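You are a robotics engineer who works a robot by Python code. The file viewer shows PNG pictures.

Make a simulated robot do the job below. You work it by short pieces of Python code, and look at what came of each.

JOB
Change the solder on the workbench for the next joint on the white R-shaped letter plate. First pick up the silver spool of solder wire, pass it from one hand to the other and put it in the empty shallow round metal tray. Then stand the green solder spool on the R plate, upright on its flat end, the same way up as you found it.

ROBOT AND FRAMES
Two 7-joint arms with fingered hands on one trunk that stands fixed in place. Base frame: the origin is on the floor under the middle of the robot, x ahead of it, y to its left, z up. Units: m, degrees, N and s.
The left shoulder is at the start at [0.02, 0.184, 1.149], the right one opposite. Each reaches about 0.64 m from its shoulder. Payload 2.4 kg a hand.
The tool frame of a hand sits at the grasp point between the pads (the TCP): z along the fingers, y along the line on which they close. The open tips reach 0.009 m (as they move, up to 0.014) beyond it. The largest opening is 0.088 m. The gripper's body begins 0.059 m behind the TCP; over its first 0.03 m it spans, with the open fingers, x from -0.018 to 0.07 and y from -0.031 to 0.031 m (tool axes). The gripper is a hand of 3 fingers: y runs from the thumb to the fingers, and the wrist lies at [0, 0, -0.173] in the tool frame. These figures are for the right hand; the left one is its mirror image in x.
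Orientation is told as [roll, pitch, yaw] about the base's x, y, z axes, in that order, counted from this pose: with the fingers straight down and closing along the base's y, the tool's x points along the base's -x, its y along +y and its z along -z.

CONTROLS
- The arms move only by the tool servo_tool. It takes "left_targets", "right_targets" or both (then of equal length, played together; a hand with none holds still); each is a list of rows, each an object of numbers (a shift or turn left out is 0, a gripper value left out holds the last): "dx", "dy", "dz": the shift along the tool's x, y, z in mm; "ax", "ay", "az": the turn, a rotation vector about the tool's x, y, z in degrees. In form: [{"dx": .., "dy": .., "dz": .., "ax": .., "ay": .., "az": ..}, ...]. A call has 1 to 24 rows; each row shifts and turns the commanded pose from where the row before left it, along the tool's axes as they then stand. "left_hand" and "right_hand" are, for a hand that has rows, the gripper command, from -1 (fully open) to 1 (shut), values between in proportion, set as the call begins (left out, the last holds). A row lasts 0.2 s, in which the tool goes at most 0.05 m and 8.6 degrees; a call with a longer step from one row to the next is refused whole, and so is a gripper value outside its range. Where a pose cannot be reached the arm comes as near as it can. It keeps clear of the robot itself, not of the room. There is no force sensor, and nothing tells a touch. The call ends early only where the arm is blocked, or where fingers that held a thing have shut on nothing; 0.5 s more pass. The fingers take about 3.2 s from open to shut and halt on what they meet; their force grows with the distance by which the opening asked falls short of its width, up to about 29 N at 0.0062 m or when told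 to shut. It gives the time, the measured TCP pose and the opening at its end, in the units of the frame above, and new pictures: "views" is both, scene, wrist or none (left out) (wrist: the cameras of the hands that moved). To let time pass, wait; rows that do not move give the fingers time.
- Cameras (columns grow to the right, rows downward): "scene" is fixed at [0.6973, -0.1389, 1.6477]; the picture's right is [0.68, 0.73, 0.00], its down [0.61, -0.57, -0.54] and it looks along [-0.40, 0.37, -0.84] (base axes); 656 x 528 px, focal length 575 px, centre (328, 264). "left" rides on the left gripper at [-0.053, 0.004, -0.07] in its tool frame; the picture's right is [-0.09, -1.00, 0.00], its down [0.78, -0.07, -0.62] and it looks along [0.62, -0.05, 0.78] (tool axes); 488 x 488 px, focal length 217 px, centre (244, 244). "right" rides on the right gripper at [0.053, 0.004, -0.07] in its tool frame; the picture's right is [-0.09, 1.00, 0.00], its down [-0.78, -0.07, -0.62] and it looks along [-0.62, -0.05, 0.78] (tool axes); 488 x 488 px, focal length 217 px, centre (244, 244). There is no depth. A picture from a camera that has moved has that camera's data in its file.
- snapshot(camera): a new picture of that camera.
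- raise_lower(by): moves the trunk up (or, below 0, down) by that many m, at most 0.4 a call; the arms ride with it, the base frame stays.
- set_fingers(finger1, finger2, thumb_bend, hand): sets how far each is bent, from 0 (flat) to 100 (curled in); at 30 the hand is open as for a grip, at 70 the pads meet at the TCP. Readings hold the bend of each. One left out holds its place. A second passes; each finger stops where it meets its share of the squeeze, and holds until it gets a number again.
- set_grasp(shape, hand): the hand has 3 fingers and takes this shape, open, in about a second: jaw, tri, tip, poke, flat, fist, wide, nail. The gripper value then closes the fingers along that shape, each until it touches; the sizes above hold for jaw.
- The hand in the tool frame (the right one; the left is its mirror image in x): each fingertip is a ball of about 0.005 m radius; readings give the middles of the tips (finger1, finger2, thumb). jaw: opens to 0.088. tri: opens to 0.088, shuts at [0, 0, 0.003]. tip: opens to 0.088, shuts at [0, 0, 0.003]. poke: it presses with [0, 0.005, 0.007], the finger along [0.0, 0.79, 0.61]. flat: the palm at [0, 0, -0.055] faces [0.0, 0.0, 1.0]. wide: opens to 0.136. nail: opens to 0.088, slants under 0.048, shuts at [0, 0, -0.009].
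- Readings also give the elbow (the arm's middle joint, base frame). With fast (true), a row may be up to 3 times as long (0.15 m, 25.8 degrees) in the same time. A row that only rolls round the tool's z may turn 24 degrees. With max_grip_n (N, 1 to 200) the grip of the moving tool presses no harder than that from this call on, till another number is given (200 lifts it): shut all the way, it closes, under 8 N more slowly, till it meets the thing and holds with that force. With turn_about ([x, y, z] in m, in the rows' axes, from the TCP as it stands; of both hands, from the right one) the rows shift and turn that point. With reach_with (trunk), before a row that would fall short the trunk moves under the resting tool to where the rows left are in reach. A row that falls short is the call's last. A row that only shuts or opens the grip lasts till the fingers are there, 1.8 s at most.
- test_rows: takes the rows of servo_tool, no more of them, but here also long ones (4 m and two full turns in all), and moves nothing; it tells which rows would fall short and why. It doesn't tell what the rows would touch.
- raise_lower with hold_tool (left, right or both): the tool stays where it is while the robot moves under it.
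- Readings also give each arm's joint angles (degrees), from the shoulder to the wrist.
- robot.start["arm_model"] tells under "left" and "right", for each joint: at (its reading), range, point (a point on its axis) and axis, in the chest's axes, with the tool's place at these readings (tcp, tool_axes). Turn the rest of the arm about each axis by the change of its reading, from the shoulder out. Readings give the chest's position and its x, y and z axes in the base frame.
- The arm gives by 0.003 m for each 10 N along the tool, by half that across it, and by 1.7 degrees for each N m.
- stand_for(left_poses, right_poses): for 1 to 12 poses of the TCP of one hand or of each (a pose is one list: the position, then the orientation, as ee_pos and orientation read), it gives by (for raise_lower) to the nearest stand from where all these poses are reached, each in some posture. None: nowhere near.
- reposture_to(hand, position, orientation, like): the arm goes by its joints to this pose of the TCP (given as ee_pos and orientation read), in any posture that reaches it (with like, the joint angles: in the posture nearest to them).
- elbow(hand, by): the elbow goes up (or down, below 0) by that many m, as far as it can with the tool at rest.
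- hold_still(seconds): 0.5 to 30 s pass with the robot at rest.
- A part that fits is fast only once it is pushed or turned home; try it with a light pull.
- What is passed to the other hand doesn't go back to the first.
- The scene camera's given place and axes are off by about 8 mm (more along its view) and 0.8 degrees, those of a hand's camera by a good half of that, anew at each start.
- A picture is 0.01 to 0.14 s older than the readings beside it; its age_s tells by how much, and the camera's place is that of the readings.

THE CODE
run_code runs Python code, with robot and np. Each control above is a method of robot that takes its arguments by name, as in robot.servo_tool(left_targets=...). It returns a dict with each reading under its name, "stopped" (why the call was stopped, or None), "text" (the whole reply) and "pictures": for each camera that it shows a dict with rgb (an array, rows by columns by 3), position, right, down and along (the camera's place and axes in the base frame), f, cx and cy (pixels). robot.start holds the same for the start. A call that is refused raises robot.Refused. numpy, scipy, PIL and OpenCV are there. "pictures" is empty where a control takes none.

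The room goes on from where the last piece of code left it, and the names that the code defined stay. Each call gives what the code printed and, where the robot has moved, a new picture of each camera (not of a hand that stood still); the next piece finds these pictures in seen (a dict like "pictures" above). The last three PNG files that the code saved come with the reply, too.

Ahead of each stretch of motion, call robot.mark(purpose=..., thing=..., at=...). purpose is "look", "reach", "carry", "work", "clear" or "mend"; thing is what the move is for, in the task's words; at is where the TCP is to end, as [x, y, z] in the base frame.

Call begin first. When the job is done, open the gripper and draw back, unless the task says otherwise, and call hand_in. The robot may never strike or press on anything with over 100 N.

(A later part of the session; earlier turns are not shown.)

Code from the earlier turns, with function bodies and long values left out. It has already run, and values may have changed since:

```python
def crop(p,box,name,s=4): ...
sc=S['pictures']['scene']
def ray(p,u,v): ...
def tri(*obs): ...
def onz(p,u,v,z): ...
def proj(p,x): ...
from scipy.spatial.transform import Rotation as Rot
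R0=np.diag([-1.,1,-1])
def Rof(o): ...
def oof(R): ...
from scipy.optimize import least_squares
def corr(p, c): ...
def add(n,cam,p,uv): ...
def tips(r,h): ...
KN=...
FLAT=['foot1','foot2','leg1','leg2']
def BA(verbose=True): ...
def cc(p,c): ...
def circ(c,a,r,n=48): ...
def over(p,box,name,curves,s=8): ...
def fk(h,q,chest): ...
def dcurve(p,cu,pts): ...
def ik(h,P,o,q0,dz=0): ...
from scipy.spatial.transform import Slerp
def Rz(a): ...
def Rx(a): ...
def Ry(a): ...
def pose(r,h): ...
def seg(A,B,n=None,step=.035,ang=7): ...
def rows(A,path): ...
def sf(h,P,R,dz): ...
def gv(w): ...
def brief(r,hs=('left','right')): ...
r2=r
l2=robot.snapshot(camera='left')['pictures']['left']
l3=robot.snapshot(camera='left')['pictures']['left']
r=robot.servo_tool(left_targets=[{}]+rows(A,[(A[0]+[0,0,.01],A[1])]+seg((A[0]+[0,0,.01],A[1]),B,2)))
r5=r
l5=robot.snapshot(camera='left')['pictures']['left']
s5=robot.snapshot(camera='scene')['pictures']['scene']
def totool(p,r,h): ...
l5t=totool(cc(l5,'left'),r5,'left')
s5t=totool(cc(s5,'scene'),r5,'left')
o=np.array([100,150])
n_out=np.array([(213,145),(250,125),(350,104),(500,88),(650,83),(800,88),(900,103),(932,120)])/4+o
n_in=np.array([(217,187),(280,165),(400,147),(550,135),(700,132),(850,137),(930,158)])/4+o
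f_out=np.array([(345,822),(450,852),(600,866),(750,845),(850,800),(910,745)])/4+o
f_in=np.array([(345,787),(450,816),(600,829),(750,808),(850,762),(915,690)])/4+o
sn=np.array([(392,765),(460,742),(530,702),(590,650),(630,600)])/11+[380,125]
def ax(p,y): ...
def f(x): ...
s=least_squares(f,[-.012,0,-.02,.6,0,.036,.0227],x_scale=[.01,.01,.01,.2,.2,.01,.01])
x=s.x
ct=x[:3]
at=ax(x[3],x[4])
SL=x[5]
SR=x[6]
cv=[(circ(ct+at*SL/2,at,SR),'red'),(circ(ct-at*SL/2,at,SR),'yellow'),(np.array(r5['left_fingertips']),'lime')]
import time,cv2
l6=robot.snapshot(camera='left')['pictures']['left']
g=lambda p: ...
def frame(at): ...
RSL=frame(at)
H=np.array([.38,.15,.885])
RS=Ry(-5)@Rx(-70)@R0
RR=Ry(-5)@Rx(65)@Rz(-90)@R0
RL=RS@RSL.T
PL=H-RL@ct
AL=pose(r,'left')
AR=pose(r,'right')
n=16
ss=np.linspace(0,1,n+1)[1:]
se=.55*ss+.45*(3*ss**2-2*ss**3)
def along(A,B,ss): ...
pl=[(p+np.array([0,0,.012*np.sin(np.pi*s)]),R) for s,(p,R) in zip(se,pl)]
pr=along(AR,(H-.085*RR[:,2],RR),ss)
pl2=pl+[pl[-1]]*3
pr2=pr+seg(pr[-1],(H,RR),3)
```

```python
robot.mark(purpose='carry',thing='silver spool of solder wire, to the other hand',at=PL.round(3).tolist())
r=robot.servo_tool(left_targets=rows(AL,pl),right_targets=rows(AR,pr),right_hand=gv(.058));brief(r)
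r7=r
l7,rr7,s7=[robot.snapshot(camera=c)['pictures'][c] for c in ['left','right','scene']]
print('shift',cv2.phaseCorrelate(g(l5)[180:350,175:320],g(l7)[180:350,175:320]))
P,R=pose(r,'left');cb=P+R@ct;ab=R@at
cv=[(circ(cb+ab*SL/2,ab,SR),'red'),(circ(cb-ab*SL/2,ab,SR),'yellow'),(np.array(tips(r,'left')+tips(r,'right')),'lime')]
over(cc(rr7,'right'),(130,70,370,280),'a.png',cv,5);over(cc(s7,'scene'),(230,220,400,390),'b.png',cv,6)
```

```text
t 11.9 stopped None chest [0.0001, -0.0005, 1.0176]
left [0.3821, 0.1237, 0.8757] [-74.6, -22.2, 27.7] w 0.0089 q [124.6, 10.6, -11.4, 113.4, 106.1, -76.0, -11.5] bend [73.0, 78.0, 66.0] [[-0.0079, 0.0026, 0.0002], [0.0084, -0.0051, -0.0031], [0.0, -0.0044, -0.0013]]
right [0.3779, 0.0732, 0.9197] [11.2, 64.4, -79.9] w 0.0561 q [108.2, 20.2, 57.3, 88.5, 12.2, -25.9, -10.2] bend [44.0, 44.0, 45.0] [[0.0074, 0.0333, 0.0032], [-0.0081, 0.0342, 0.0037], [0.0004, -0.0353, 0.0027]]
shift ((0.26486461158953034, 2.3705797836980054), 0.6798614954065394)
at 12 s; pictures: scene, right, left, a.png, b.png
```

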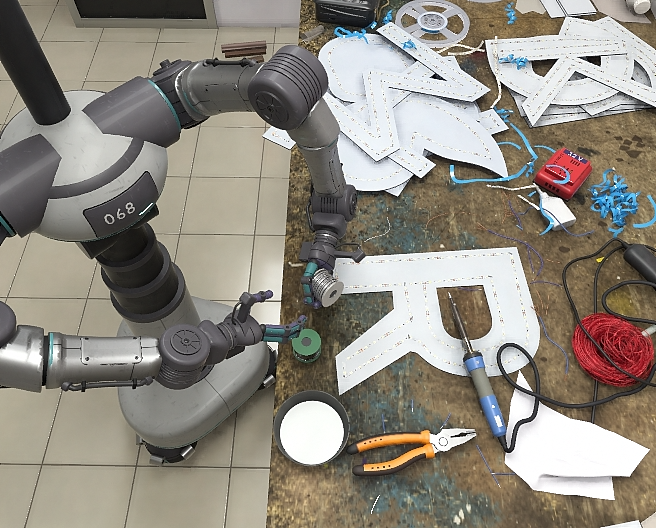

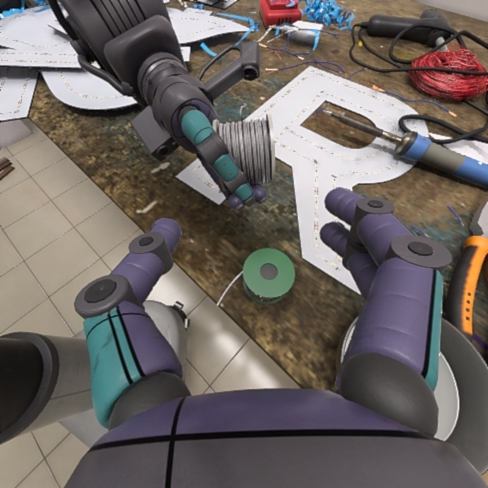

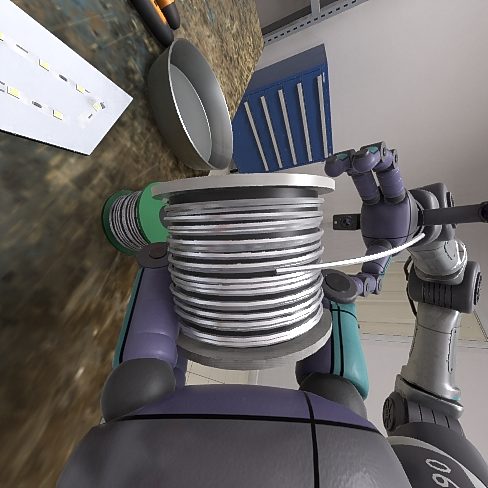

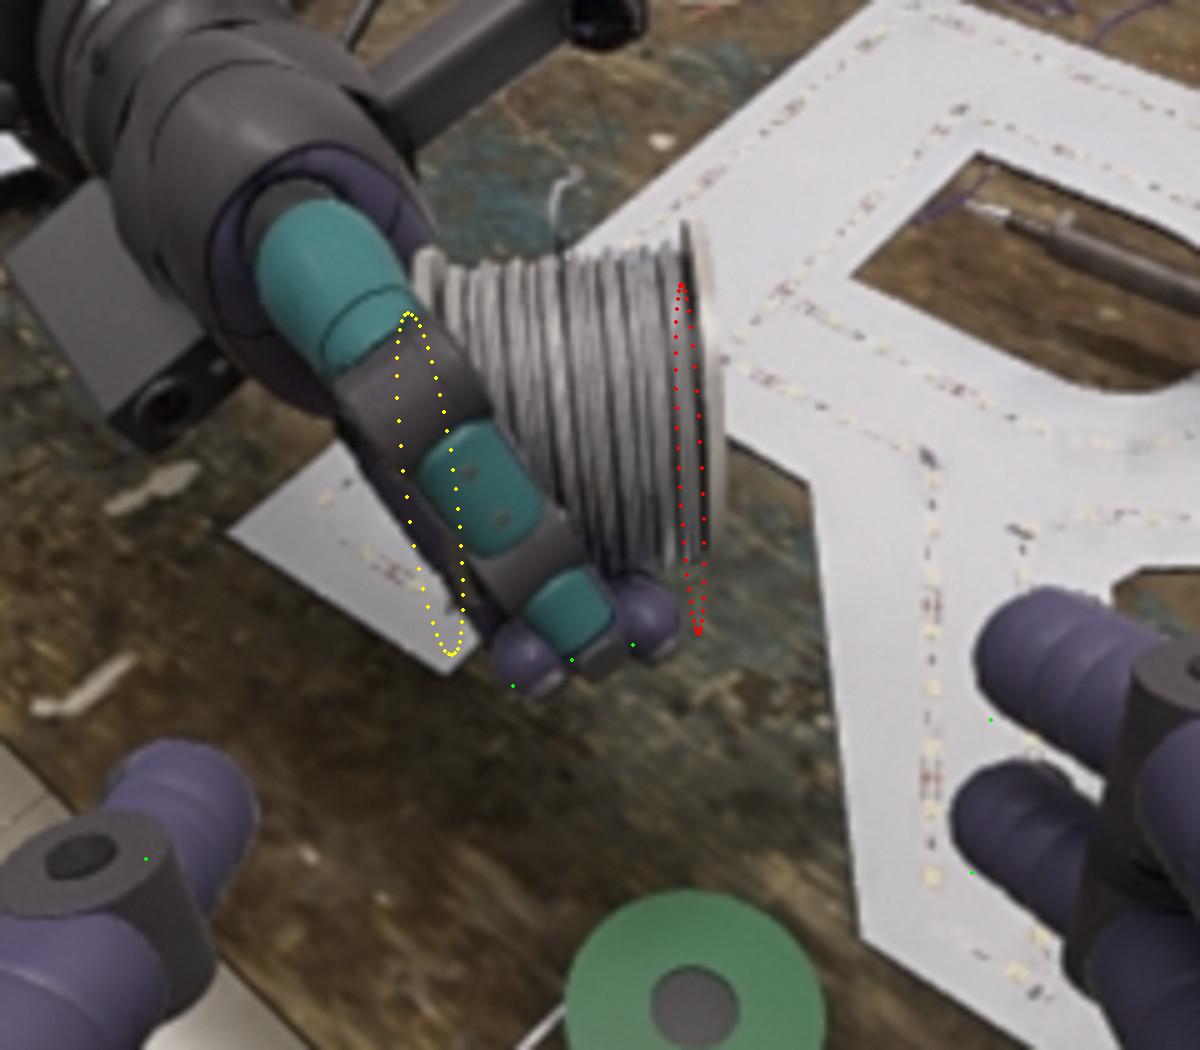

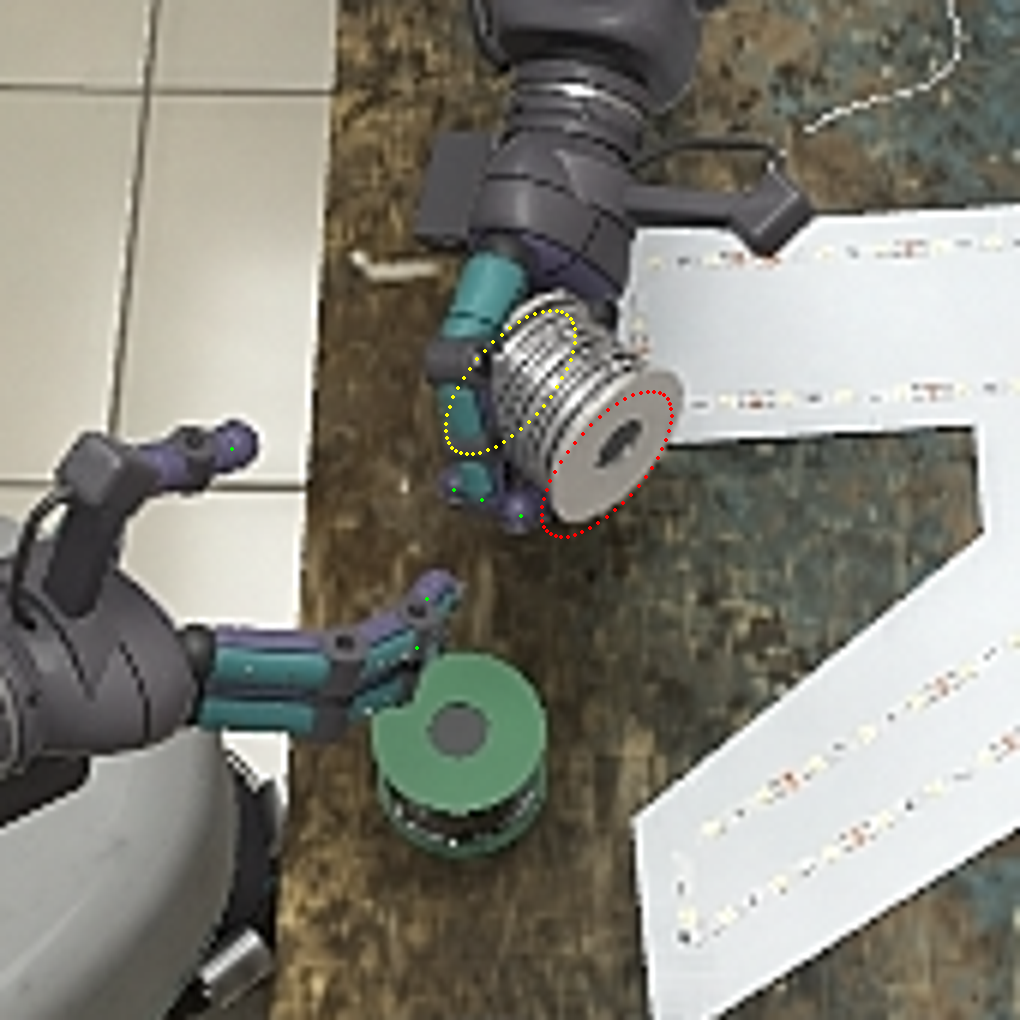

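```python
o7=np.array([130,70]);tr=tips(r7,'right');tl=tips(r7,'left')
for P_,uv,sg in [(tr[0],(1044,656),2),(tr[1],(1011,820),2),(tr[2],(190,808),2),(tl[0],(640,618),2),(tl[1],(530,660),2)]: KN.append(('right',rr7,P_,np.array(uv)/5+o7,sg))
for P_,uv in zip(tips(r2,'left'),[(253,586),(274,673),(822,669)]): KN.append(('left',l2,P_,np.array(uv)/3+[60,20],2.5))
for P_,uv in [(tr[0],(436,590)),(tr[2],(237,443)),(tl[0],(519,514)),(tl[1],(457,487))]: KN.append(('scene',s7,P_,np.array(uv)/6+[230,220],1.))
for n,uv in [('foot1',(228,533)),('foot2',(445,675)),('leg1',(862,937)),('green',(695,1007))]: add(n,'right',rr7,np.array(uv)/5+o7)
add('leg1','left',l7,(88,155.5));add('leg2','left',l7,(133.5,98))
add('hole','left',l3,(255.7,200.7));add('tail','left',l3,(402,259))
add('in1','right',rr7,np.array((848,277))/5+o7);add('in1','scene',sc,np.array((505,229))/4+[310,230])
add('in2','right',rr7,np.array((977,148))/5+o7);add('in2','scene',sc,np.array((695,218))/4+[310,230])
FLAT+=['in1','in2']
C,X=BA()
crop(l7,(100,150,430,410),'a.png',4);crop(rr7,(170,90,300,220),'b.png',8);crop(l7,(70,20,260,270),'c.png',4)
```

```text
cost 51.37024487462698 dof 89
scene [-0.67  0.46  0.88] [-4.4  2.2 -9.6]
left [ 0.13  0.   -0.  ] [ 0.9 -0.4 -6.2]
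right [ 0.16 -0.03  0.21] [-3.1  5.   2.1]
foot1 [0.2937 0.2376 0.7816] [0.7 0.9 0.8] [[-0.2, 0.1], [-0.1, -0.3], [0.3, 0.2], [0.2, 0.2]]
foot2 [0.3505 0.1902 0.7815] [0.6 0.8 0.8] [[-0.4, -0.1], [-0.3, -0.2], [0.4, 0.3], [0.2, 0.1]]
leg1 [0.4401 0.1182 0.7812] [0.6 0.5 0.8] [[-0.3, -0.4], [0.5, -0.4], [-0.1, -0.2], [0.4, -0.4]]
leg2 [0.4917 0.0761 0.7819] [0.8 0.7 0.7] [[-0.5, 0.4], [-0.5, 0.3], [0.1, 0.0], [-0.6, 0.1]]
green [0.3987 0.0931 0.8111] [0.6 0.7 1.5] [[-0.2, 0.2], [-0.2, -0.1], [0.5, 0.0], [0.1, 0.1]]
traybot [0.5041 0.0066 0.7826] [1.1 1.  2.5] [[0.1, -0.1], [-0.2, -0.0]]
pliertip [0.6785 0.1822 0.7873] [1.4 1.3 1.8] [[0.3, -0.5], [-0.3, 0.1], [-0.6, -0.1]]
M1 [0.2186 0.5168 0.8034] [0.9 0.9 1.3] [[0.8, -0.2], [0.3, 0.1], [-0.1, 0.0]]
M2 [0.2094 0.4583 0.8033] [0.9 0.9 1.3] [[0.1, 0.1], [-0.4, -0.0], [0.4, 0.0]]
M3 [-0.1006  0.4828  0.803 ] [4.1 2.1 4.4] [[0.0, 0.1], [-0.0, 0.1]]
M4 [-0.0999  0.5324  0.8   ] [5.1 2.9 5.4] [[0.0, 0.0], [-0.0, 0.0]]
L1 [-0.0159  0.3528  0.7825] [2.2 1.4 3. ] [[-0.1, -0.1], [-0.0, -0.1]]
L2 [0.0521 0.3692 0.7834] [1.7 1.3 2.8] [[0.3, 0.2], [0.1, 0.2]]
hole [0.3356 0.4347 0.8025] [0.9 0.6 1.8] [[0.2, -0.3], [-1.0, 0.4], [0.7, -0.3]]
tail [0.3118 0.3835 0.8122] [0.8 0.8 1.2] [[-0.4, 0.4], [0.9, -1.3], [-0.7, 0.8]]
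wire [0.3234 0.3059 0.7958] [0.9 1.1 1.5] [[0.3, 0.3], [0.0, 0.1]]
pc [0.2964 0.4917 0.7989] [2.7 2.4 5.3] [[-0.0, -0.0], [-0.0, -0.0]]
in1 [0.471  0.3352 0.7816] [1.  1.5 0.9] [[-0.3, -0.0], [0.2, 0.3]]
in2 [0.5247 0.3995 0.7816] [1.1 1.7 0.9] [[-0.1, 0.1], [0.1, 0.0]]
[[1.2, -0.7], [-0.9, 0.3], [0.1, -0.3], [-0.3, -0.0], [-0.3, -0.5], [-2.4, 1.2], [-0.4, 0.2], [-1.2, -0.1], [2.9, -0.8], [1.1, -1.2], [-1.0, -0.1], [-1.2, 0.7], [1.9, -0.5], [-0.9, 0.7], [-0.4, 0.4], [0.6, -0.4], [-0.1, -0.3]]
at 12 s; pictures: a.png, b.png, c.png
```

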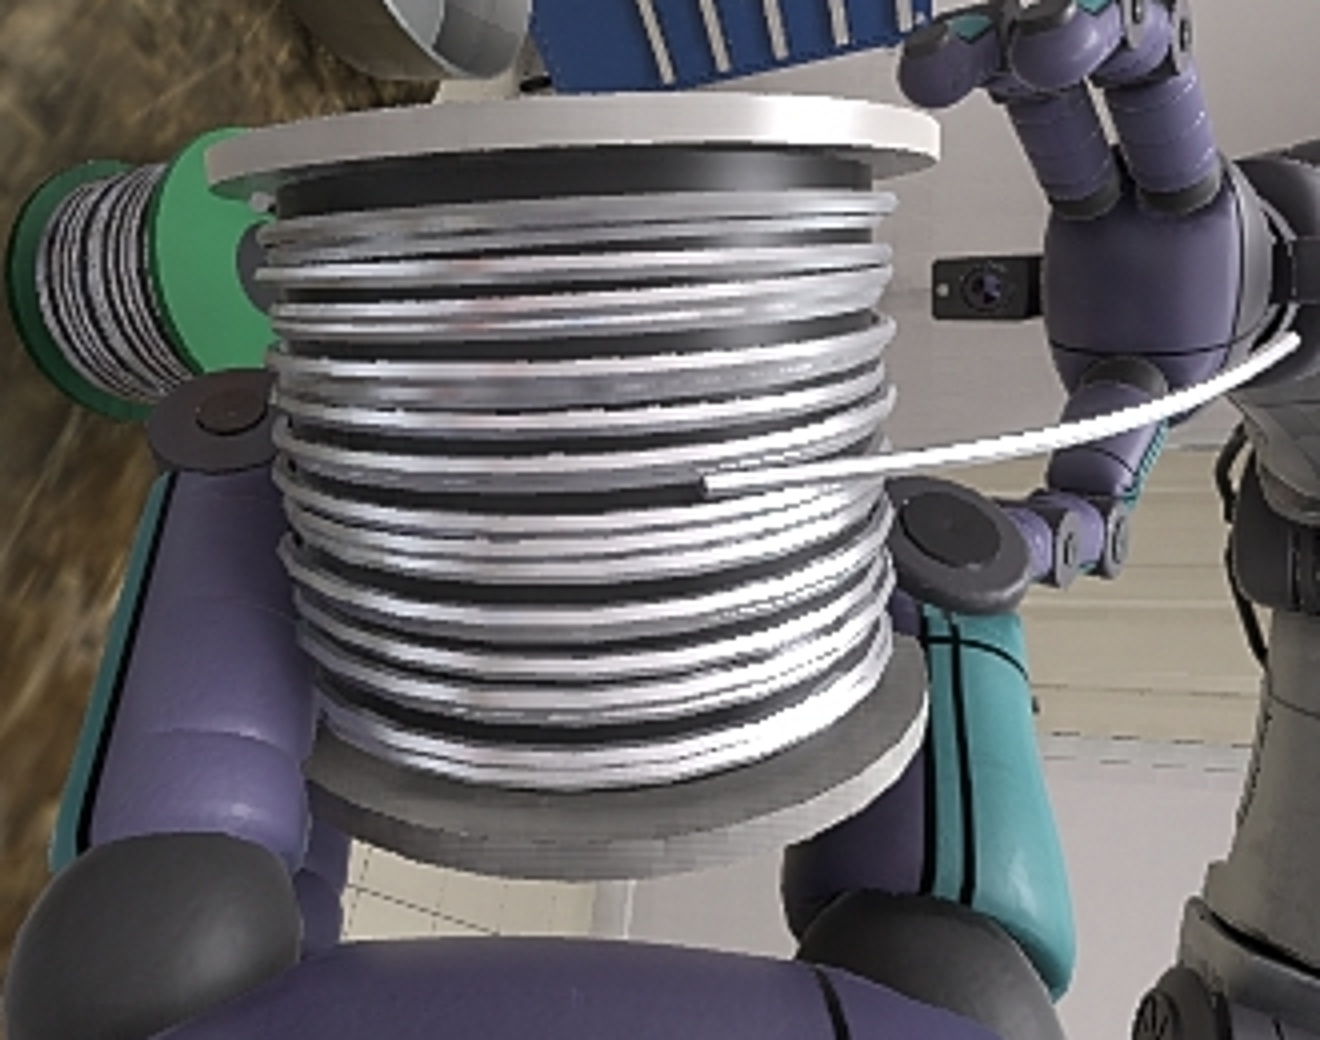

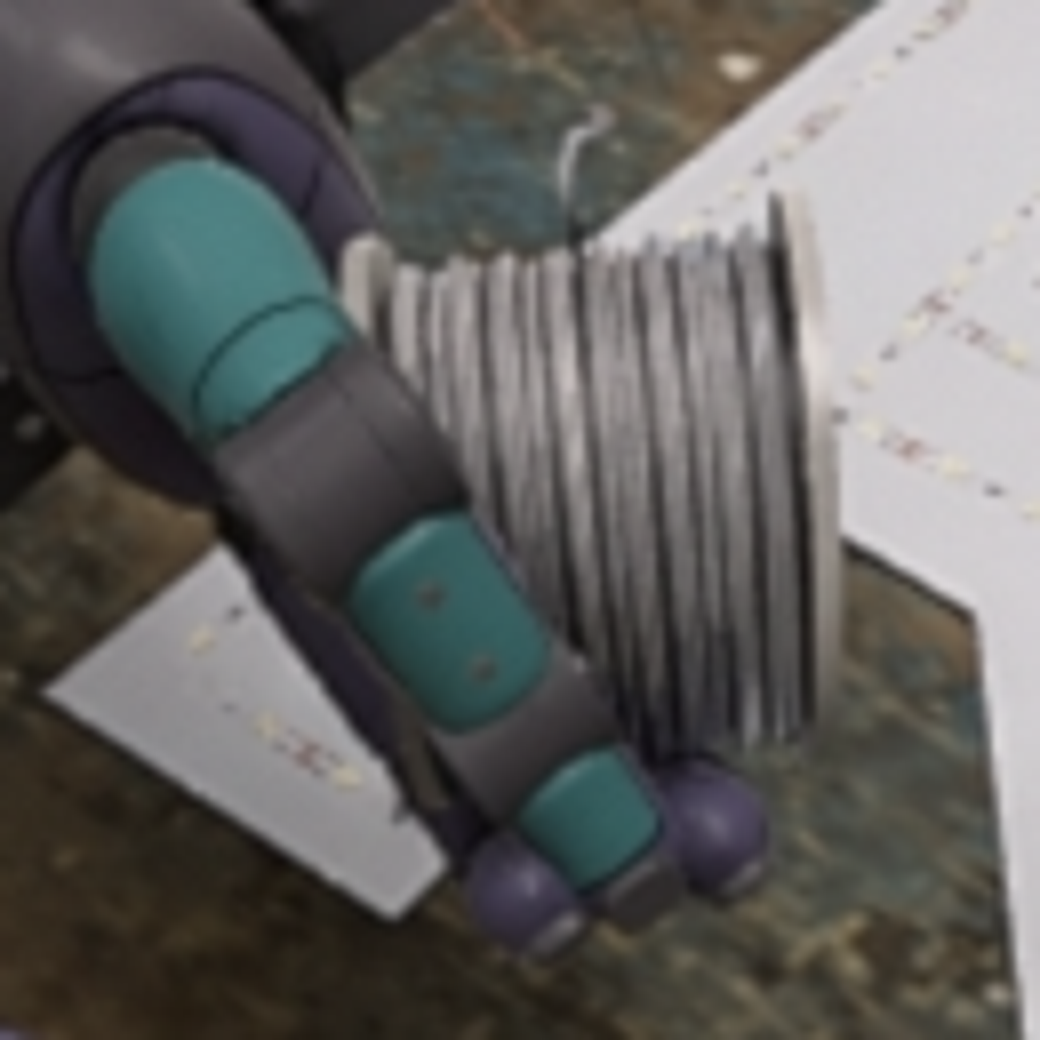

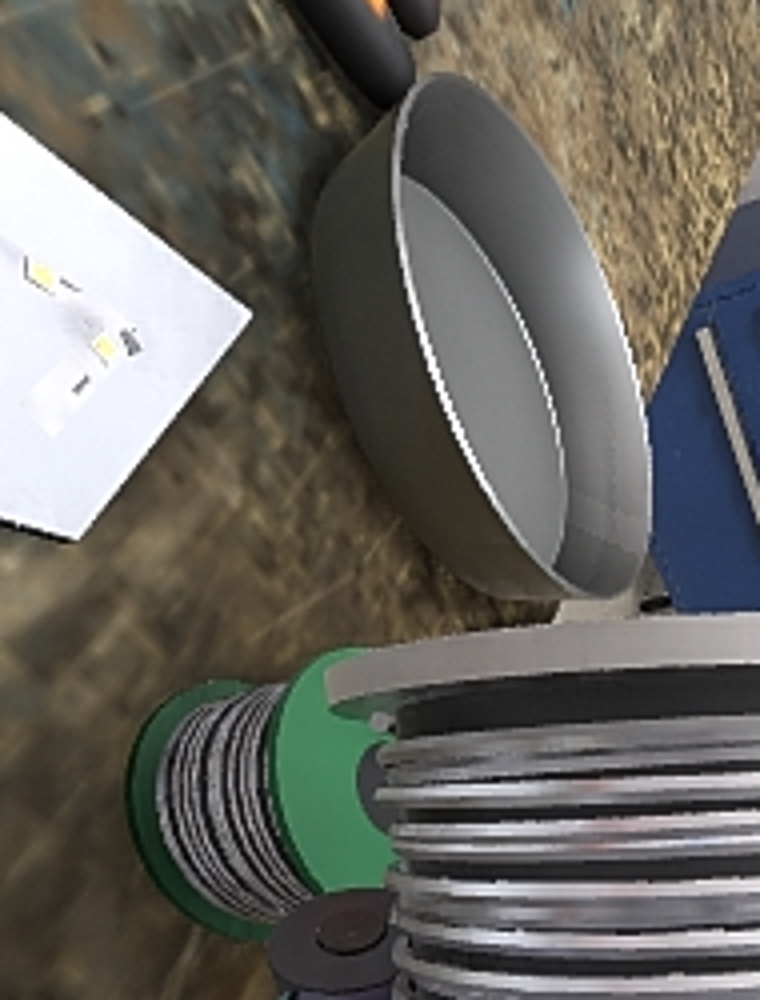

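```python
l7c,r7c,s7c=cc(l7,'left'),cc(rr7,'right'),cc(s7,'scene');scc=cc(sc,'scene')
o=np.array([100,150])
n_out=np.array([(206,148),(250,130),(350,110),(500,96),(650,92),(800,96),(900,106),(938,124)])/4+o
n_in=np.array([(212,188),(280,171),(400,155),(550,145),(700,142),(850,146),(936,160)])/4+o
f_out=np.array([(350,840),(450,868),(600,881),(750,860),(850,812),(915,752)])/4+o
sn=np.array([(556,505),(572,524),(620,505),(665,455),(683,400),(660,374),(615,392),(572,445)])/6+[230,220]
rn=np.array([(803,196),(826,300),(840,450),(843,560),(833,720)])/8+[170,90]
rf=np.array([(350,243),(342,280)])/8+[170,90]
def axb(p,y): return np.array([np.cos(p)*np.cos(y),np.cos(p)*np.sin(y),np.sin(p)])
def f(x):
    c=x[:3];a=axb(x[3],x[4]);L=x[5];R_=x[6];N=circ(c+a*L/2,a,R_,200);F=circ(c-a*L/2,a,R_,200)
    return np.concatenate([dcurve(l7c,N,n_out)*.5,dcurve(l7c,circ(c+a*(L/2-.002),a,R_,200),n_in)*.5,dcurve(l7c,F,f_out)*.5,dcurve(s7c,N,sn),dcurve(r7c,N,rn),dcurve(r7c,F,rf)])
s=least_squares(f,[.383,.154,.887,.08,0,.036,.0227],x_scale=[.01,.01,.01,.2,.2,.01,.01]);print(s.x.round(4),np.degrees(s.x[3:5]),s.fun.round(1))
x=s.x;cb=x[:3];ab=axb(x[3],x[4]);SL=x[5];SR=x[6]
P,R=pose(r7,'left');print('in left',R.T@(cb-P),R.T@ab)
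P,R=pose(r7,'right');print('in right',R.T@(cb-P),R.T@ab)
cv=[(circ(cb+ab*SL/2,ab,SR),'red'),(circ(cb-ab*SL/2,ab,SR),'yellow'),(np.array(tips(r,'left')+tips(r,'right')),'lime')]
over(r7c,(130,70,370,280),'a.png',cv,4)
Z=[0,0,1.]
rimL=np.array([(440,74),(400,120),(396,220),(425,350),(480,480),(550,575),(600,598),(645,550),(648,450),(610,310),(550,180),(490,100)])/4+[70,20]
rimS=np.array([(84,705),(540,705),(312,481),(312,935),(150,545),(472,545)])/6+[260,310]
botL=np.array([(410,180),(480,245),(535,355),(565,480)])/4+[70,20]
botS=np.array([(119,735),(504,735),(312,544),(312,927)])/6+[260,310]
def f(x):
    A=circ([x[0],x[1],x[2]],Z,x[3],200);B=circ([x[0],x[1],x[4]],Z,x[5],200)
    return np.concatenate([dcurve(l7c,A,rimL),dcurve(scc,A,rimS),dcurve(l7c,B,botL),dcurve(scc,B,botS)])
s=least_squares(f,[.504,.007,.808,.056,.783,.048],x_scale=.01);TR=s.x;print('tray',s.x.round(4),s.fun.round(1))
gtL=np.array([(335,651),(290,695),(273,770),(285,835),(315,885)])/4+[70,20]
gbL=np.array([(215,680),(160,705),(126,790),(150,875),(230,940)])/4+[70,20]
gtS=np.array([(192,192),(367,192),(280,112),(280,273)])/6+[260,310]
gtR=np.array([(565,1000),(690,890),(826,1015),(610,920),(780,922)])/5+o7
def f(x):
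    A=circ([x[0],x[1],x[2]],Z,x[3],200);B=circ([x[0],x[1],x[4]],Z,x[3],200)
    return np.concatenate([dcurve(l7c,A,gtL),dcurve(scc,A,gtS),dcurve(l7c,B,gbL),dcurve(r7c,A,gtR)])
s=least_squares(f,[.398,.093,.811,.023,.78],x_scale=.01);GR=s.x;print('green',s.x.round(4),s.fun.round(1))
```

```text
[0.3794 0.1536 0.8882 0.1109 0.0196 0.0369 0.0232] [6.35583945 1.12583663] [0.2 0.4 0.1 0.4 0.3 0.2 0.2 0.  0.1 0.8 0.2 0.1 0.1 0.1 0.1 0.5 0.2 0.1
 0.3 0.  0.8 0.1 0.8 0.9 0.8 0.  1.2 0.3 0.3 1.1 0.3 0.3 0.6 1.5 0.6 1.4]
in left [-0.01538135  0.00038967 -0.0287114 ] [-0.86479643  0.1069043   0.49061044]
in right [ 0.00572298 -0.00121228  0.08619958] [0.03284915 0.99943849 0.00660658]
tray [0.5026 0.0068 0.8073 0.0558 0.7821 0.0483] [0.1 0.4 0.2 0.3 0.1 0.2 0.  0.6 0.7 0.6 0.9 0.5 0.6 1.1 0.  0.3 0.2 0.5
 0.6 0.5 0.  0.2 0.2 0.5 0.3 0.2]
green [0.3984 0.0932 0.8106 0.0234 0.7793] [0.3 0.9 0.  0.6 0.3 0.6 0.6 0.2 0.2 0.3 0.2 0.1 0.1 0.7 0.4 0.1 0.4 0.8
 0.6]
at 12 s; pictures: a.png
```

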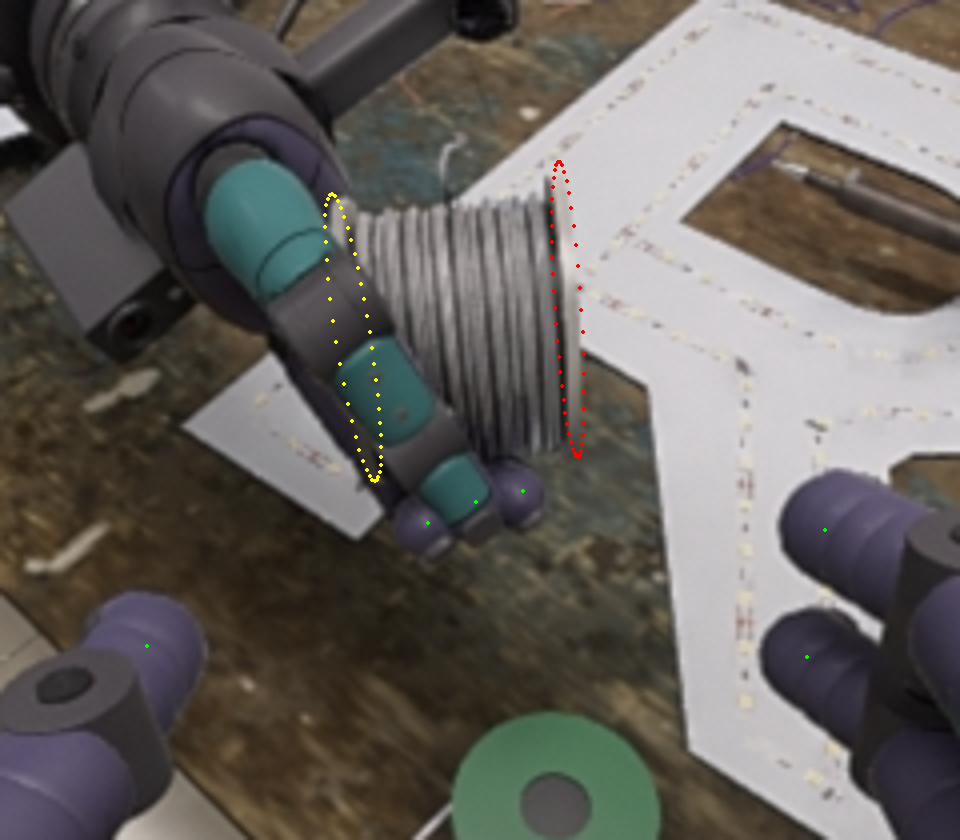

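```python
AR=pose(r,'right');zr=AR[1][:,2]-ab*(AR[1][:,2]@ab);zr/=np.linalg.norm(zr)
RR=np.stack([np.cross(ab,zr),ab,zr],1);PR=cb-.003*zr+.001*ab
robot.mark(purpose='reach',thing='silver spool of solder wire, in the left hand',at=PR.round(3).tolist())
r=robot.servo_tool(right_targets=rows(AR,along(AR,(PR,RR),[.25,.52,.76,.91,1])));brief(r)
P,R=pose(r,'left');print([(R.T@(t-P)).round(4) for t in tips(r,'right')])
rr8,s8=[robot.snapshot(camera=c)['pictures'][c] for c in ['right','scene']]
crop(s8,(260,230,380,340),'b.png',8)
```

```text
t 13.4 stopped None chest [0.0001, -0.0004, 1.0176]
left [0.3821, 0.124, 0.8756] [-74.5, -22.2, 27.7] w 0.0094 q [124.6, 10.6, -11.5, 113.4, 106.0, -75.9, -11.5] bend [73.0, 79.0, 66.0] [[-0.0079, 0.0026, 0.0002], [0.0077, -0.0052, -0.0041], [0.0, -0.0044, -0.0013]]
right [0.3805, 0.151, 0.8917] [14.9, 64.0, -75.8] w 0.0561 q [100.1, 3.6, 60.1, 73.7, 12.7, -22.2, -10.9] bend [44.0, 44.0, 45.0] [[0.0074, 0.0333, 0.0032], [-0.0081, 0.0342, 0.0037], [0.0004, -0.0353, 0.0027]]
[array([-0.0492, -0.0027, -0.0167]), array([-0.0433,  0.0078, -0.0069]), array([ 0.0132, -0.0055, -0.046 ])]
at 13 s; pictures: scene, right, b.png
```

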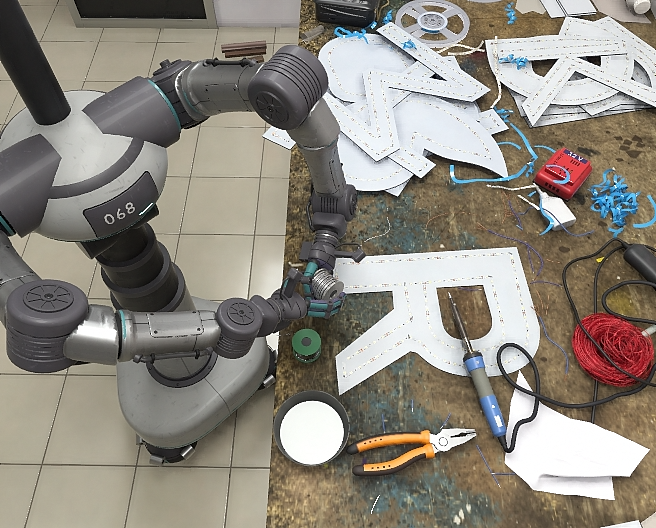

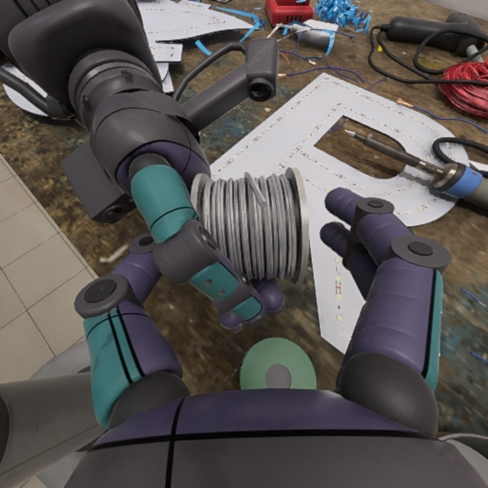

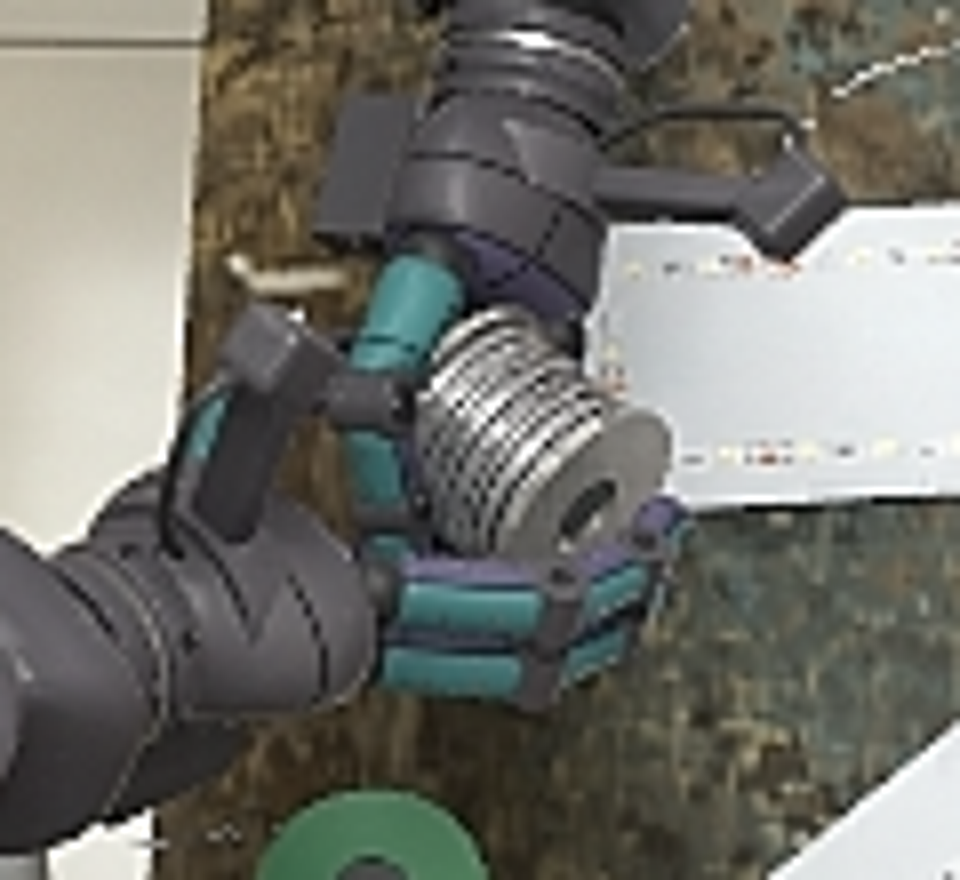

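```python
r=robot.servo_tool(right_targets=[{}],right_hand=1,max_grip_n=20);brief(r)
rr9,s9=[robot.snapshot(camera=c)['pictures'][c] for c in ['right','scene']]
P,R=pose(r,'right');print('spool in right',R.T@(cb-P))
crop(s9,(260,230,380,340),'b.png',8);crop(rr9,(70,120,450,400),'a.png',3)
```

```text
t 15.5 stopped None chest [0.0001, -0.0004, 1.0176]
left [0.3818, 0.124, 0.8757] [-74.5, -22.2, 27.7] w 0.0092 q [124.7, 10.5, -11.5, 113.6, 106.1, -75.9, -11.7] bend [73.0, 79.0, 66.0] [[-0.0079, 0.0026, 0.0002], [0.0082, -0.006, -0.0053], [0.0, -0.0044, -0.0013]]
right [0.3802, 0.1513, 0.8918] [14.9, 64.0, -75.4] w 0.0313 q [100.0, 3.5, 60.0, 73.3, 12.7, -22.9, -10.9] bend [57.0, 57.0, 55.0] [[0.0081, 0.0195, 0.0029], [-0.0081, 0.0197, 0.0023], [0.0011, -0.0212, 0.0016]]
spool in right [-0.00212758 -0.00118207  0.00361481]
at 15 s; pictures: scene, right, b.png, a.png
```

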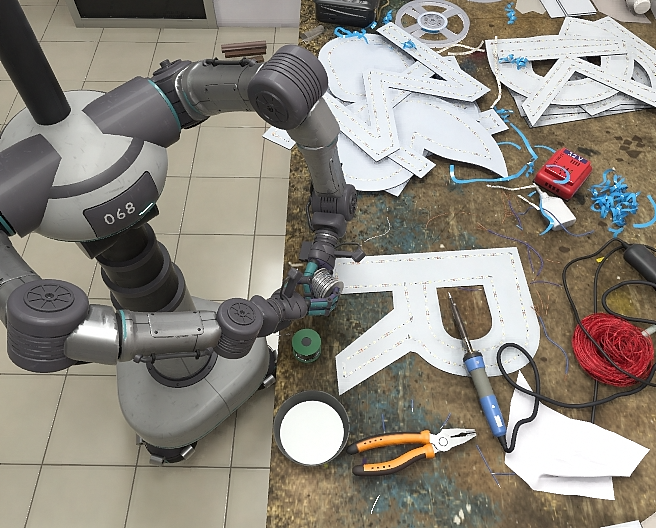

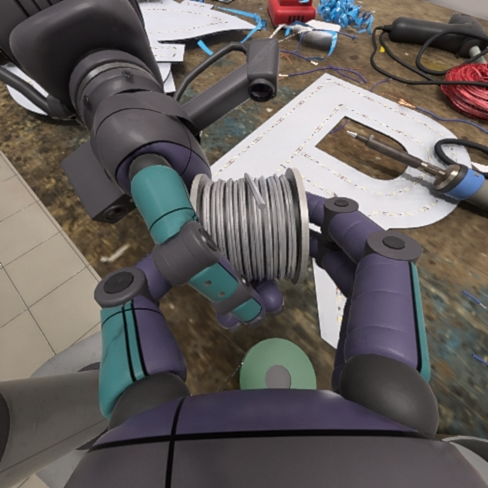

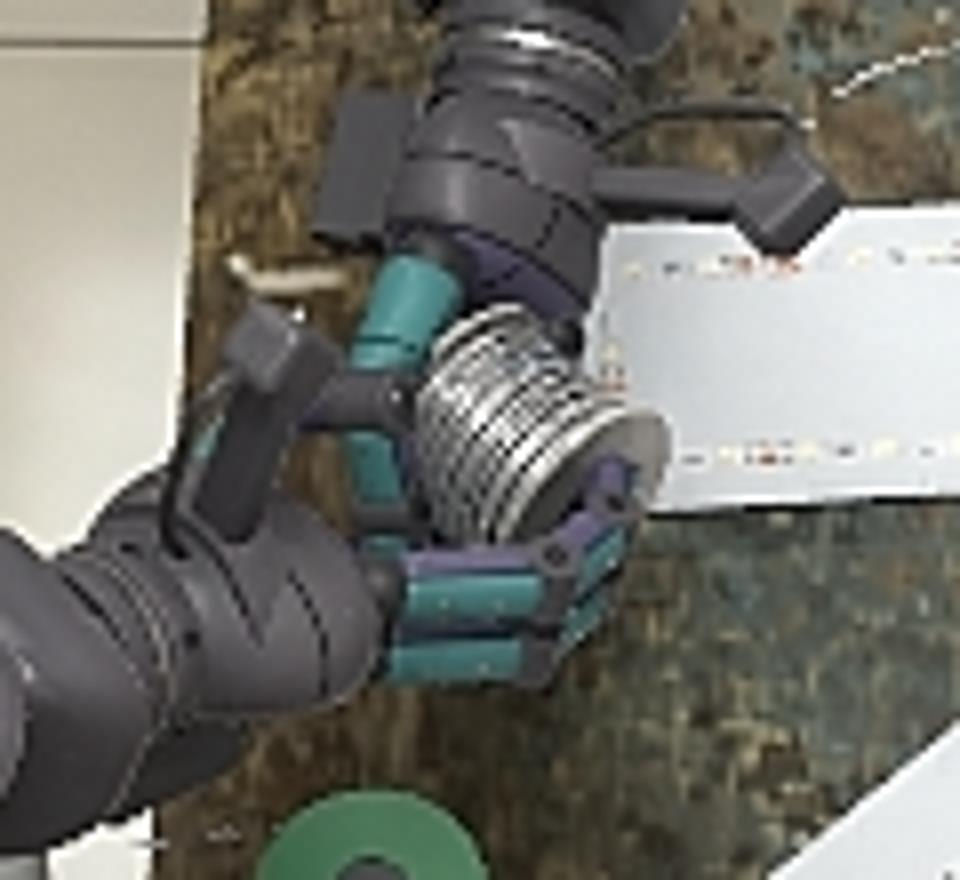

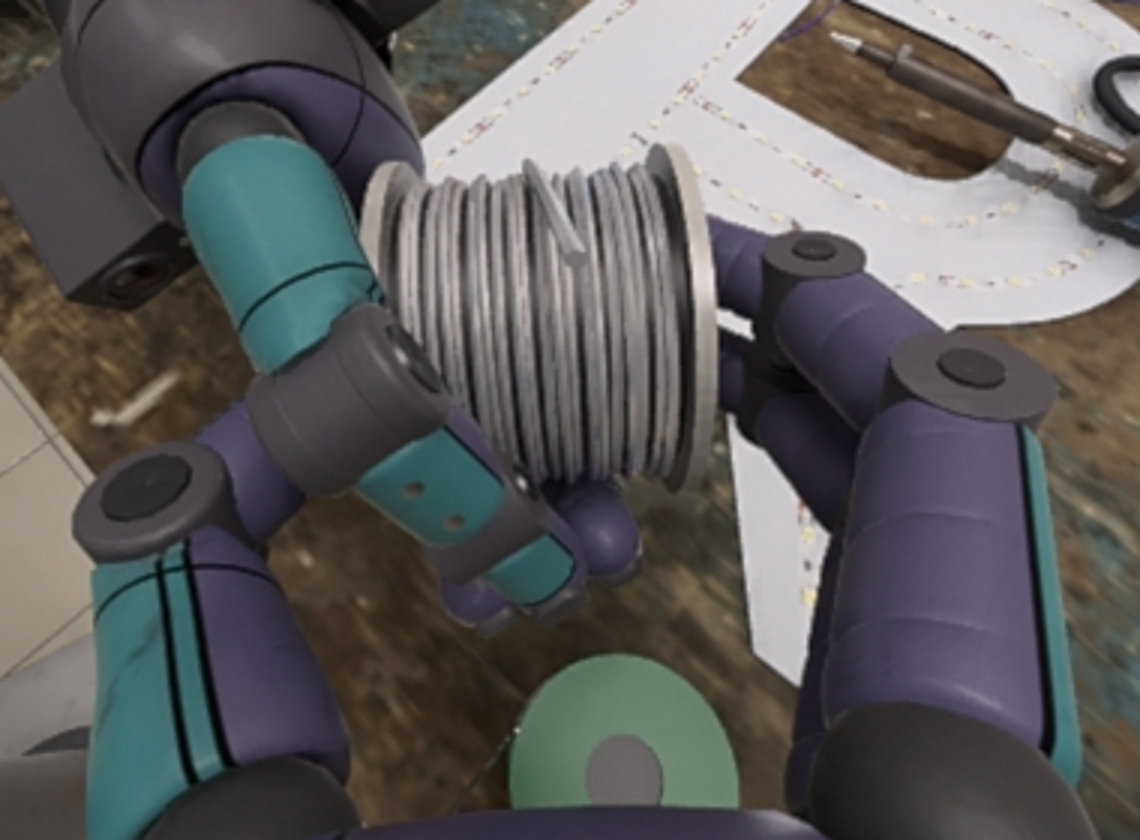

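```python
PLn,RLn=pose(r,'left');PRn,RRn=pose(r,'right')
L2R=lambda v:RRn.T@(PLn+RLn@np.array(v)-PRn)
for y in [.02,.028,.033,.038]: print(y,L2R([0,-y,.003]).round(4),L2R([0,-y-.007,-.008]).round(4),L2R([0,-.03-y*.4,-.025]).round(4),L2R([.008,y,.003]).round(4))
print('zL in R',RRn.T@RLn)
# tray pose
az=24;RT=Rz(az-90)@Rx(33)@Rz(-90)@R0
cr=RRn.T@(cb-PRn);TC=np.array([TR[0]-.002,TR[1]-.001,TR[4]+.023]);PT=TC-RT@cr
print(PT,oof(RT),ik('right',PT,RT,np.array([102,-9,39,50,-48,-30,110.]),-.13))
W1=(PRn-.03*RRn[:,2],RRn);W2=(PT+[-.004,-.002,.055],RT)
pr=seg((PRn,RRn),W1,2)+seg(W1,W2,11)+seg(W2,(PT,RT),3)
print(robot.test_rows(right_targets=rows((PRn,RRn),pr))['text'])
```

```text
0.02 [-0.0151 -0.0014 -0.0347] [-0.0036 -0.0075 -0.0333] [ 0.0141 -0.017  -0.0312] [-0.0446 -0.0041 -0.0067]
0.028 [-0.0099 -0.0022 -0.0407] [ 0.0016 -0.0083 -0.0393] [ 0.0162 -0.0173 -0.0336] [-0.0498 -0.0033 -0.0007]
0.033 [-0.0066 -0.0027 -0.0445] [ 0.0048 -0.0089 -0.043 ] [ 0.0175 -0.0175 -0.0351] [-0.0531 -0.0028  0.0031]
0.038 [-0.0033 -0.0033 -0.0482] [ 0.0081 -0.0094 -0.0468] [ 0.0188 -0.0177 -0.0366] [-0.0563 -0.0023  0.0068]
zL in R [[-0.43159314 -0.65162463 -0.62378899]
 [-0.86554626  0.10437232  0.48983271]
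 [-0.25408075  0.75132667 -0.60905764]]
[0.50089279 0.00467872 0.80931358] [ 1.27222187e-14  3.30000000e+01 -1.56000000e+02] (array([106.,  -8.,  30.,  58., -51., -24., 117.]), 0.0, [[0.252, -0.139, 1.063], [0.415, -0.034, 0.954]])
every row is in reach
right fingertips at the last pose, as now bent (base frame): [[0.516, -0.011, 0.81], [0.504, -0.016, 0.801], [0.493, 0.024, 0.807]]
at 15 s; pictures: scene
```

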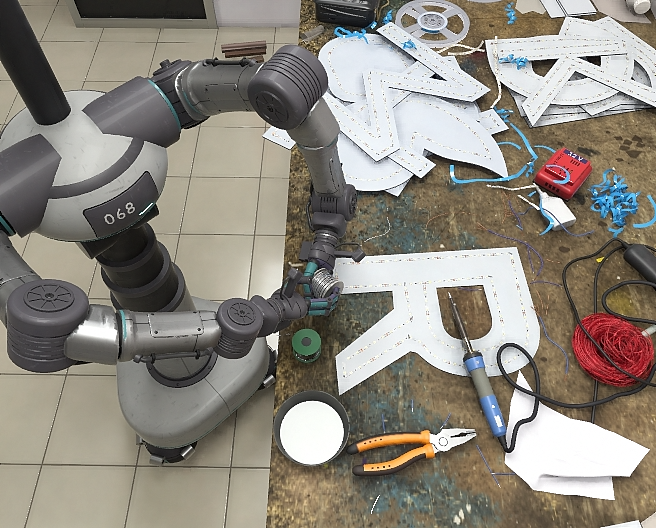

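```python
PB=PLn-.06*RLn[:,2]
robot.mark(purpose='clear',thing='silver spool of solder wire, now in the right hand',at=PB.round(3).tolist())
r=robot.servo_tool(left_targets=[{}],left_hand=gv(.058));brief(r)
if r['left_gripper_width']>.05 and .027<r['right_gripper_width']<.038 and not r['stopped']:
    r=robot.servo_tool(left_targets=[{'dz':-12},{'dz':-22},{'dz':-26}]);brief(r)
rr10=robot.snapshot(camera='right')['pictures']['right'];r10=r
crop(rr10,(70,120,450,400),'a.png',3)
```

```text
t 17.4 stopped None chest [0.0001, -0.0004, 1.0176]
left [0.3821, 0.1241, 0.8757] [-74.5, -22.2, 27.6] w 0.0574 q [124.7, 10.5, -11.5, 113.5, 106.0, -75.9, -11.5] bend [44.0, 44.0, 44.0] [[-0.0081, 0.0342, 0.0038], [0.0082, 0.0341, 0.0036], [-0.0008, -0.0351, 0.0032]]
right [0.3794, 0.1521, 0.8913] [14.9, 64.0, -75.4] w 0.031 q [100.0, 3.5, 60.0, 73.4, 12.6, -22.9, -10.9] bend [57.0, 57.0, 55.0] [[0.0081, 0.0195, 0.0029], [-0.0081, 0.0197, 0.0023], [0.0011, -0.0212, 0.0016]]
t 18.3 stopped None chest [-0.0, -0.0004, 1.0176]
left [0.3496, 0.1729, 0.8901] [-74.5, -22.2, 27.6] w 0.0575 q [130.1, 17.0, -21.5, 118.4, 95.4, -80.6, -12.3] bend [44.0, 44.0, 44.0] [[-0.0081, 0.0342, 0.0038], [0.0077, 0.0346, 0.0031], [-0.0008, -0.0351, 0.0032]]
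right [0.3794, 0.1521, 0.8913] [14.9, 64.0, -75.4] w 0.031 q [100.0, 3.5, 60.0, 73.4, 12.6, -22.9, -10.9] bend [57.0, 57.0, 55.0] [[0.0081, 0.0195, 0.0029], [-0.0081, 0.0197, 0.0023], [0.0011, -0.0212, 0.0016]]
at 18 s; pictures: scene, left, a.png
```

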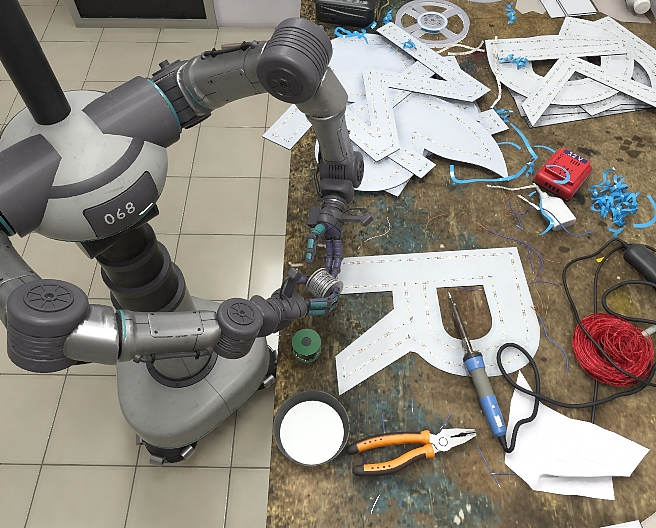

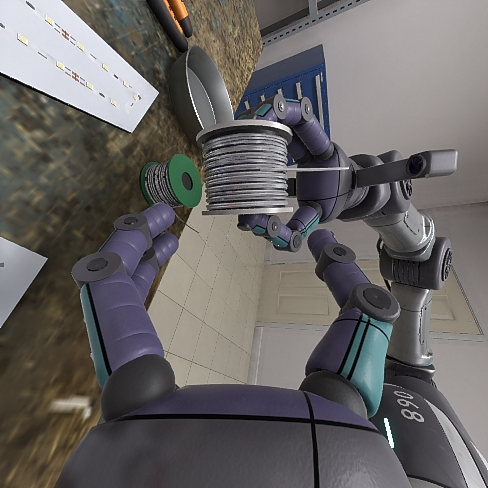

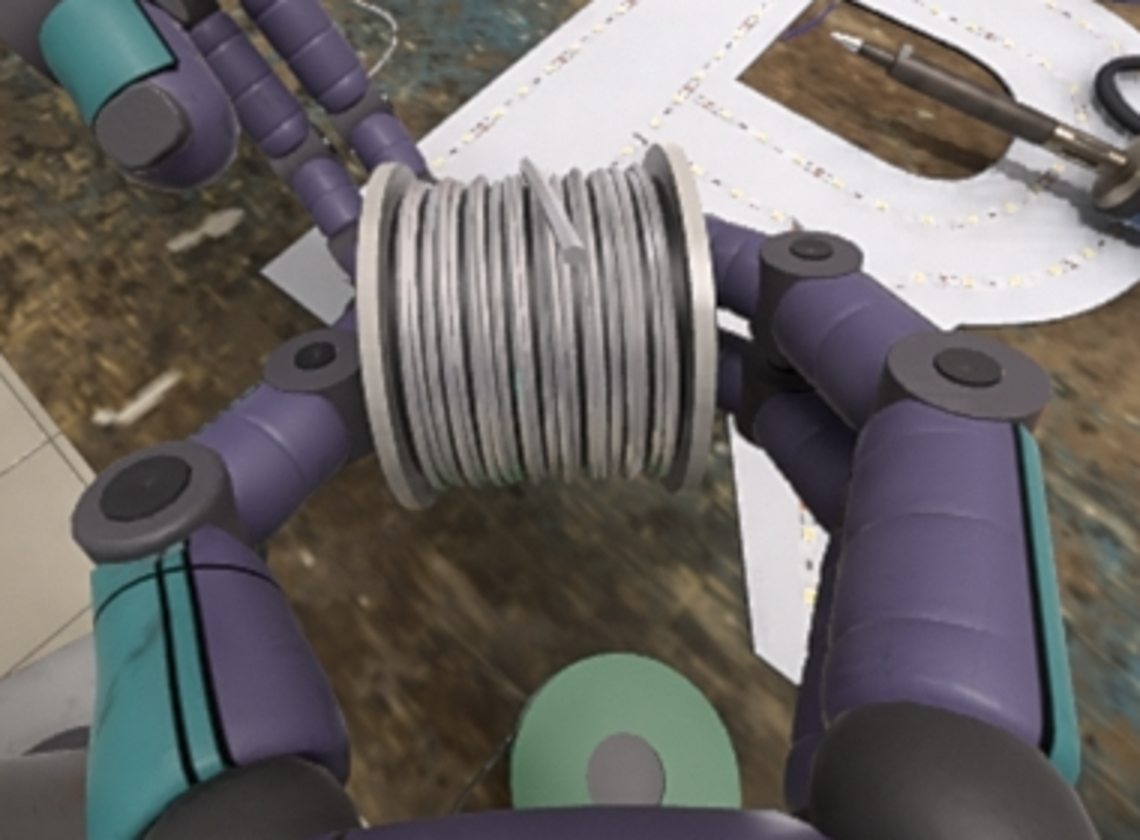

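```python
AR=pose(r,'right')
RT=Rz(az-90)@Rx(32)@Rz(-90)@R0
TC=np.array([TR[0]+.001,TR[1],TR[4]+.023]);PT=TC-RT@cr
W2=(PT+[-.002,0,.038],RT);n=13
ss=np.linspace(0,1,n+1)[1:];se=.5*ss+.5*(3*ss**2-2*ss**3)
pr=along(AR,W2,se);pr=[(p+np.array([0,0,.016*np.sin(np.pi*s**1.5)]),R) for s,(p,R) in zip(se,pr)]
print(robot.test_rows(right_targets=rows(AR,pr+seg(pr[-1],(PT,RT),3)))['text'])
robot.mark(purpose='carry',thing='silver spool of solder wire, into the round metal tray',at=PT.round(3).tolist())
r=robot.servo_tool(right_targets=rows(AR,pr));brief(r)
l11,rr11,s11=[robot.snapshot(camera=c)['pictures'][c] for c in ['left','right','scene']]
P,R=pose(r,'right');c_=P+R@cr;a_=R[:,1]
cv=[(circ(c_+a_*SL/2,a_,SR),'red'),(circ(c_-a_*SL/2,a_,SR),'yellow'),(circ(TR[:3],Z,TR[3]),'cyan'),(circ([TR[0],TR[1],TR[4]],Z,TR[5]),'blue'),(circ(GR[:3],Z,GR[3]),'magenta')]
over(cc(rr11,'right'),(70,100,450,400),'a.png',cv,3);over(cc(l11,'left'),(120,20,300,220),'b.png',cv,5)
```

```text
every row is in reach
right fingertips at the last pose, as now bent (base frame): [[0.52, -0.01, 0.81], [0.508, -0.016, 0.802], [0.497, 0.024, 0.807]]
t 21.7 stopped None chest [0.0001, -0.0004, 1.0178]
left [0.35, 0.1727, 0.8899] [-74.5, -22.2, 27.6] w 0.0575 q [130.0, 17.0, -21.4, 118.3, 95.5, -80.5, -12.3] bend [44.0, 44.0, 44.0] [[-0.0081, 0.0342, 0.0038], [0.0077, 0.0346, 0.0031], [-0.0008, -0.0351, 0.0032]]
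right [0.501, 0.0042, 0.8463] [-0.2, 32.0, -155.9] w 0.031 q [116.7, -23.2, 0.9, 58.7, 22.9, -25.3, 71.8] bend [57.0, 57.0, 55.0] [[0.0081, 0.0195, 0.0029], [-0.0081, 0.0197, 0.0023], [0.0011, -0.0212, 0.0016]]
at 22 s; pictures: scene, right, a.png, b.png
```

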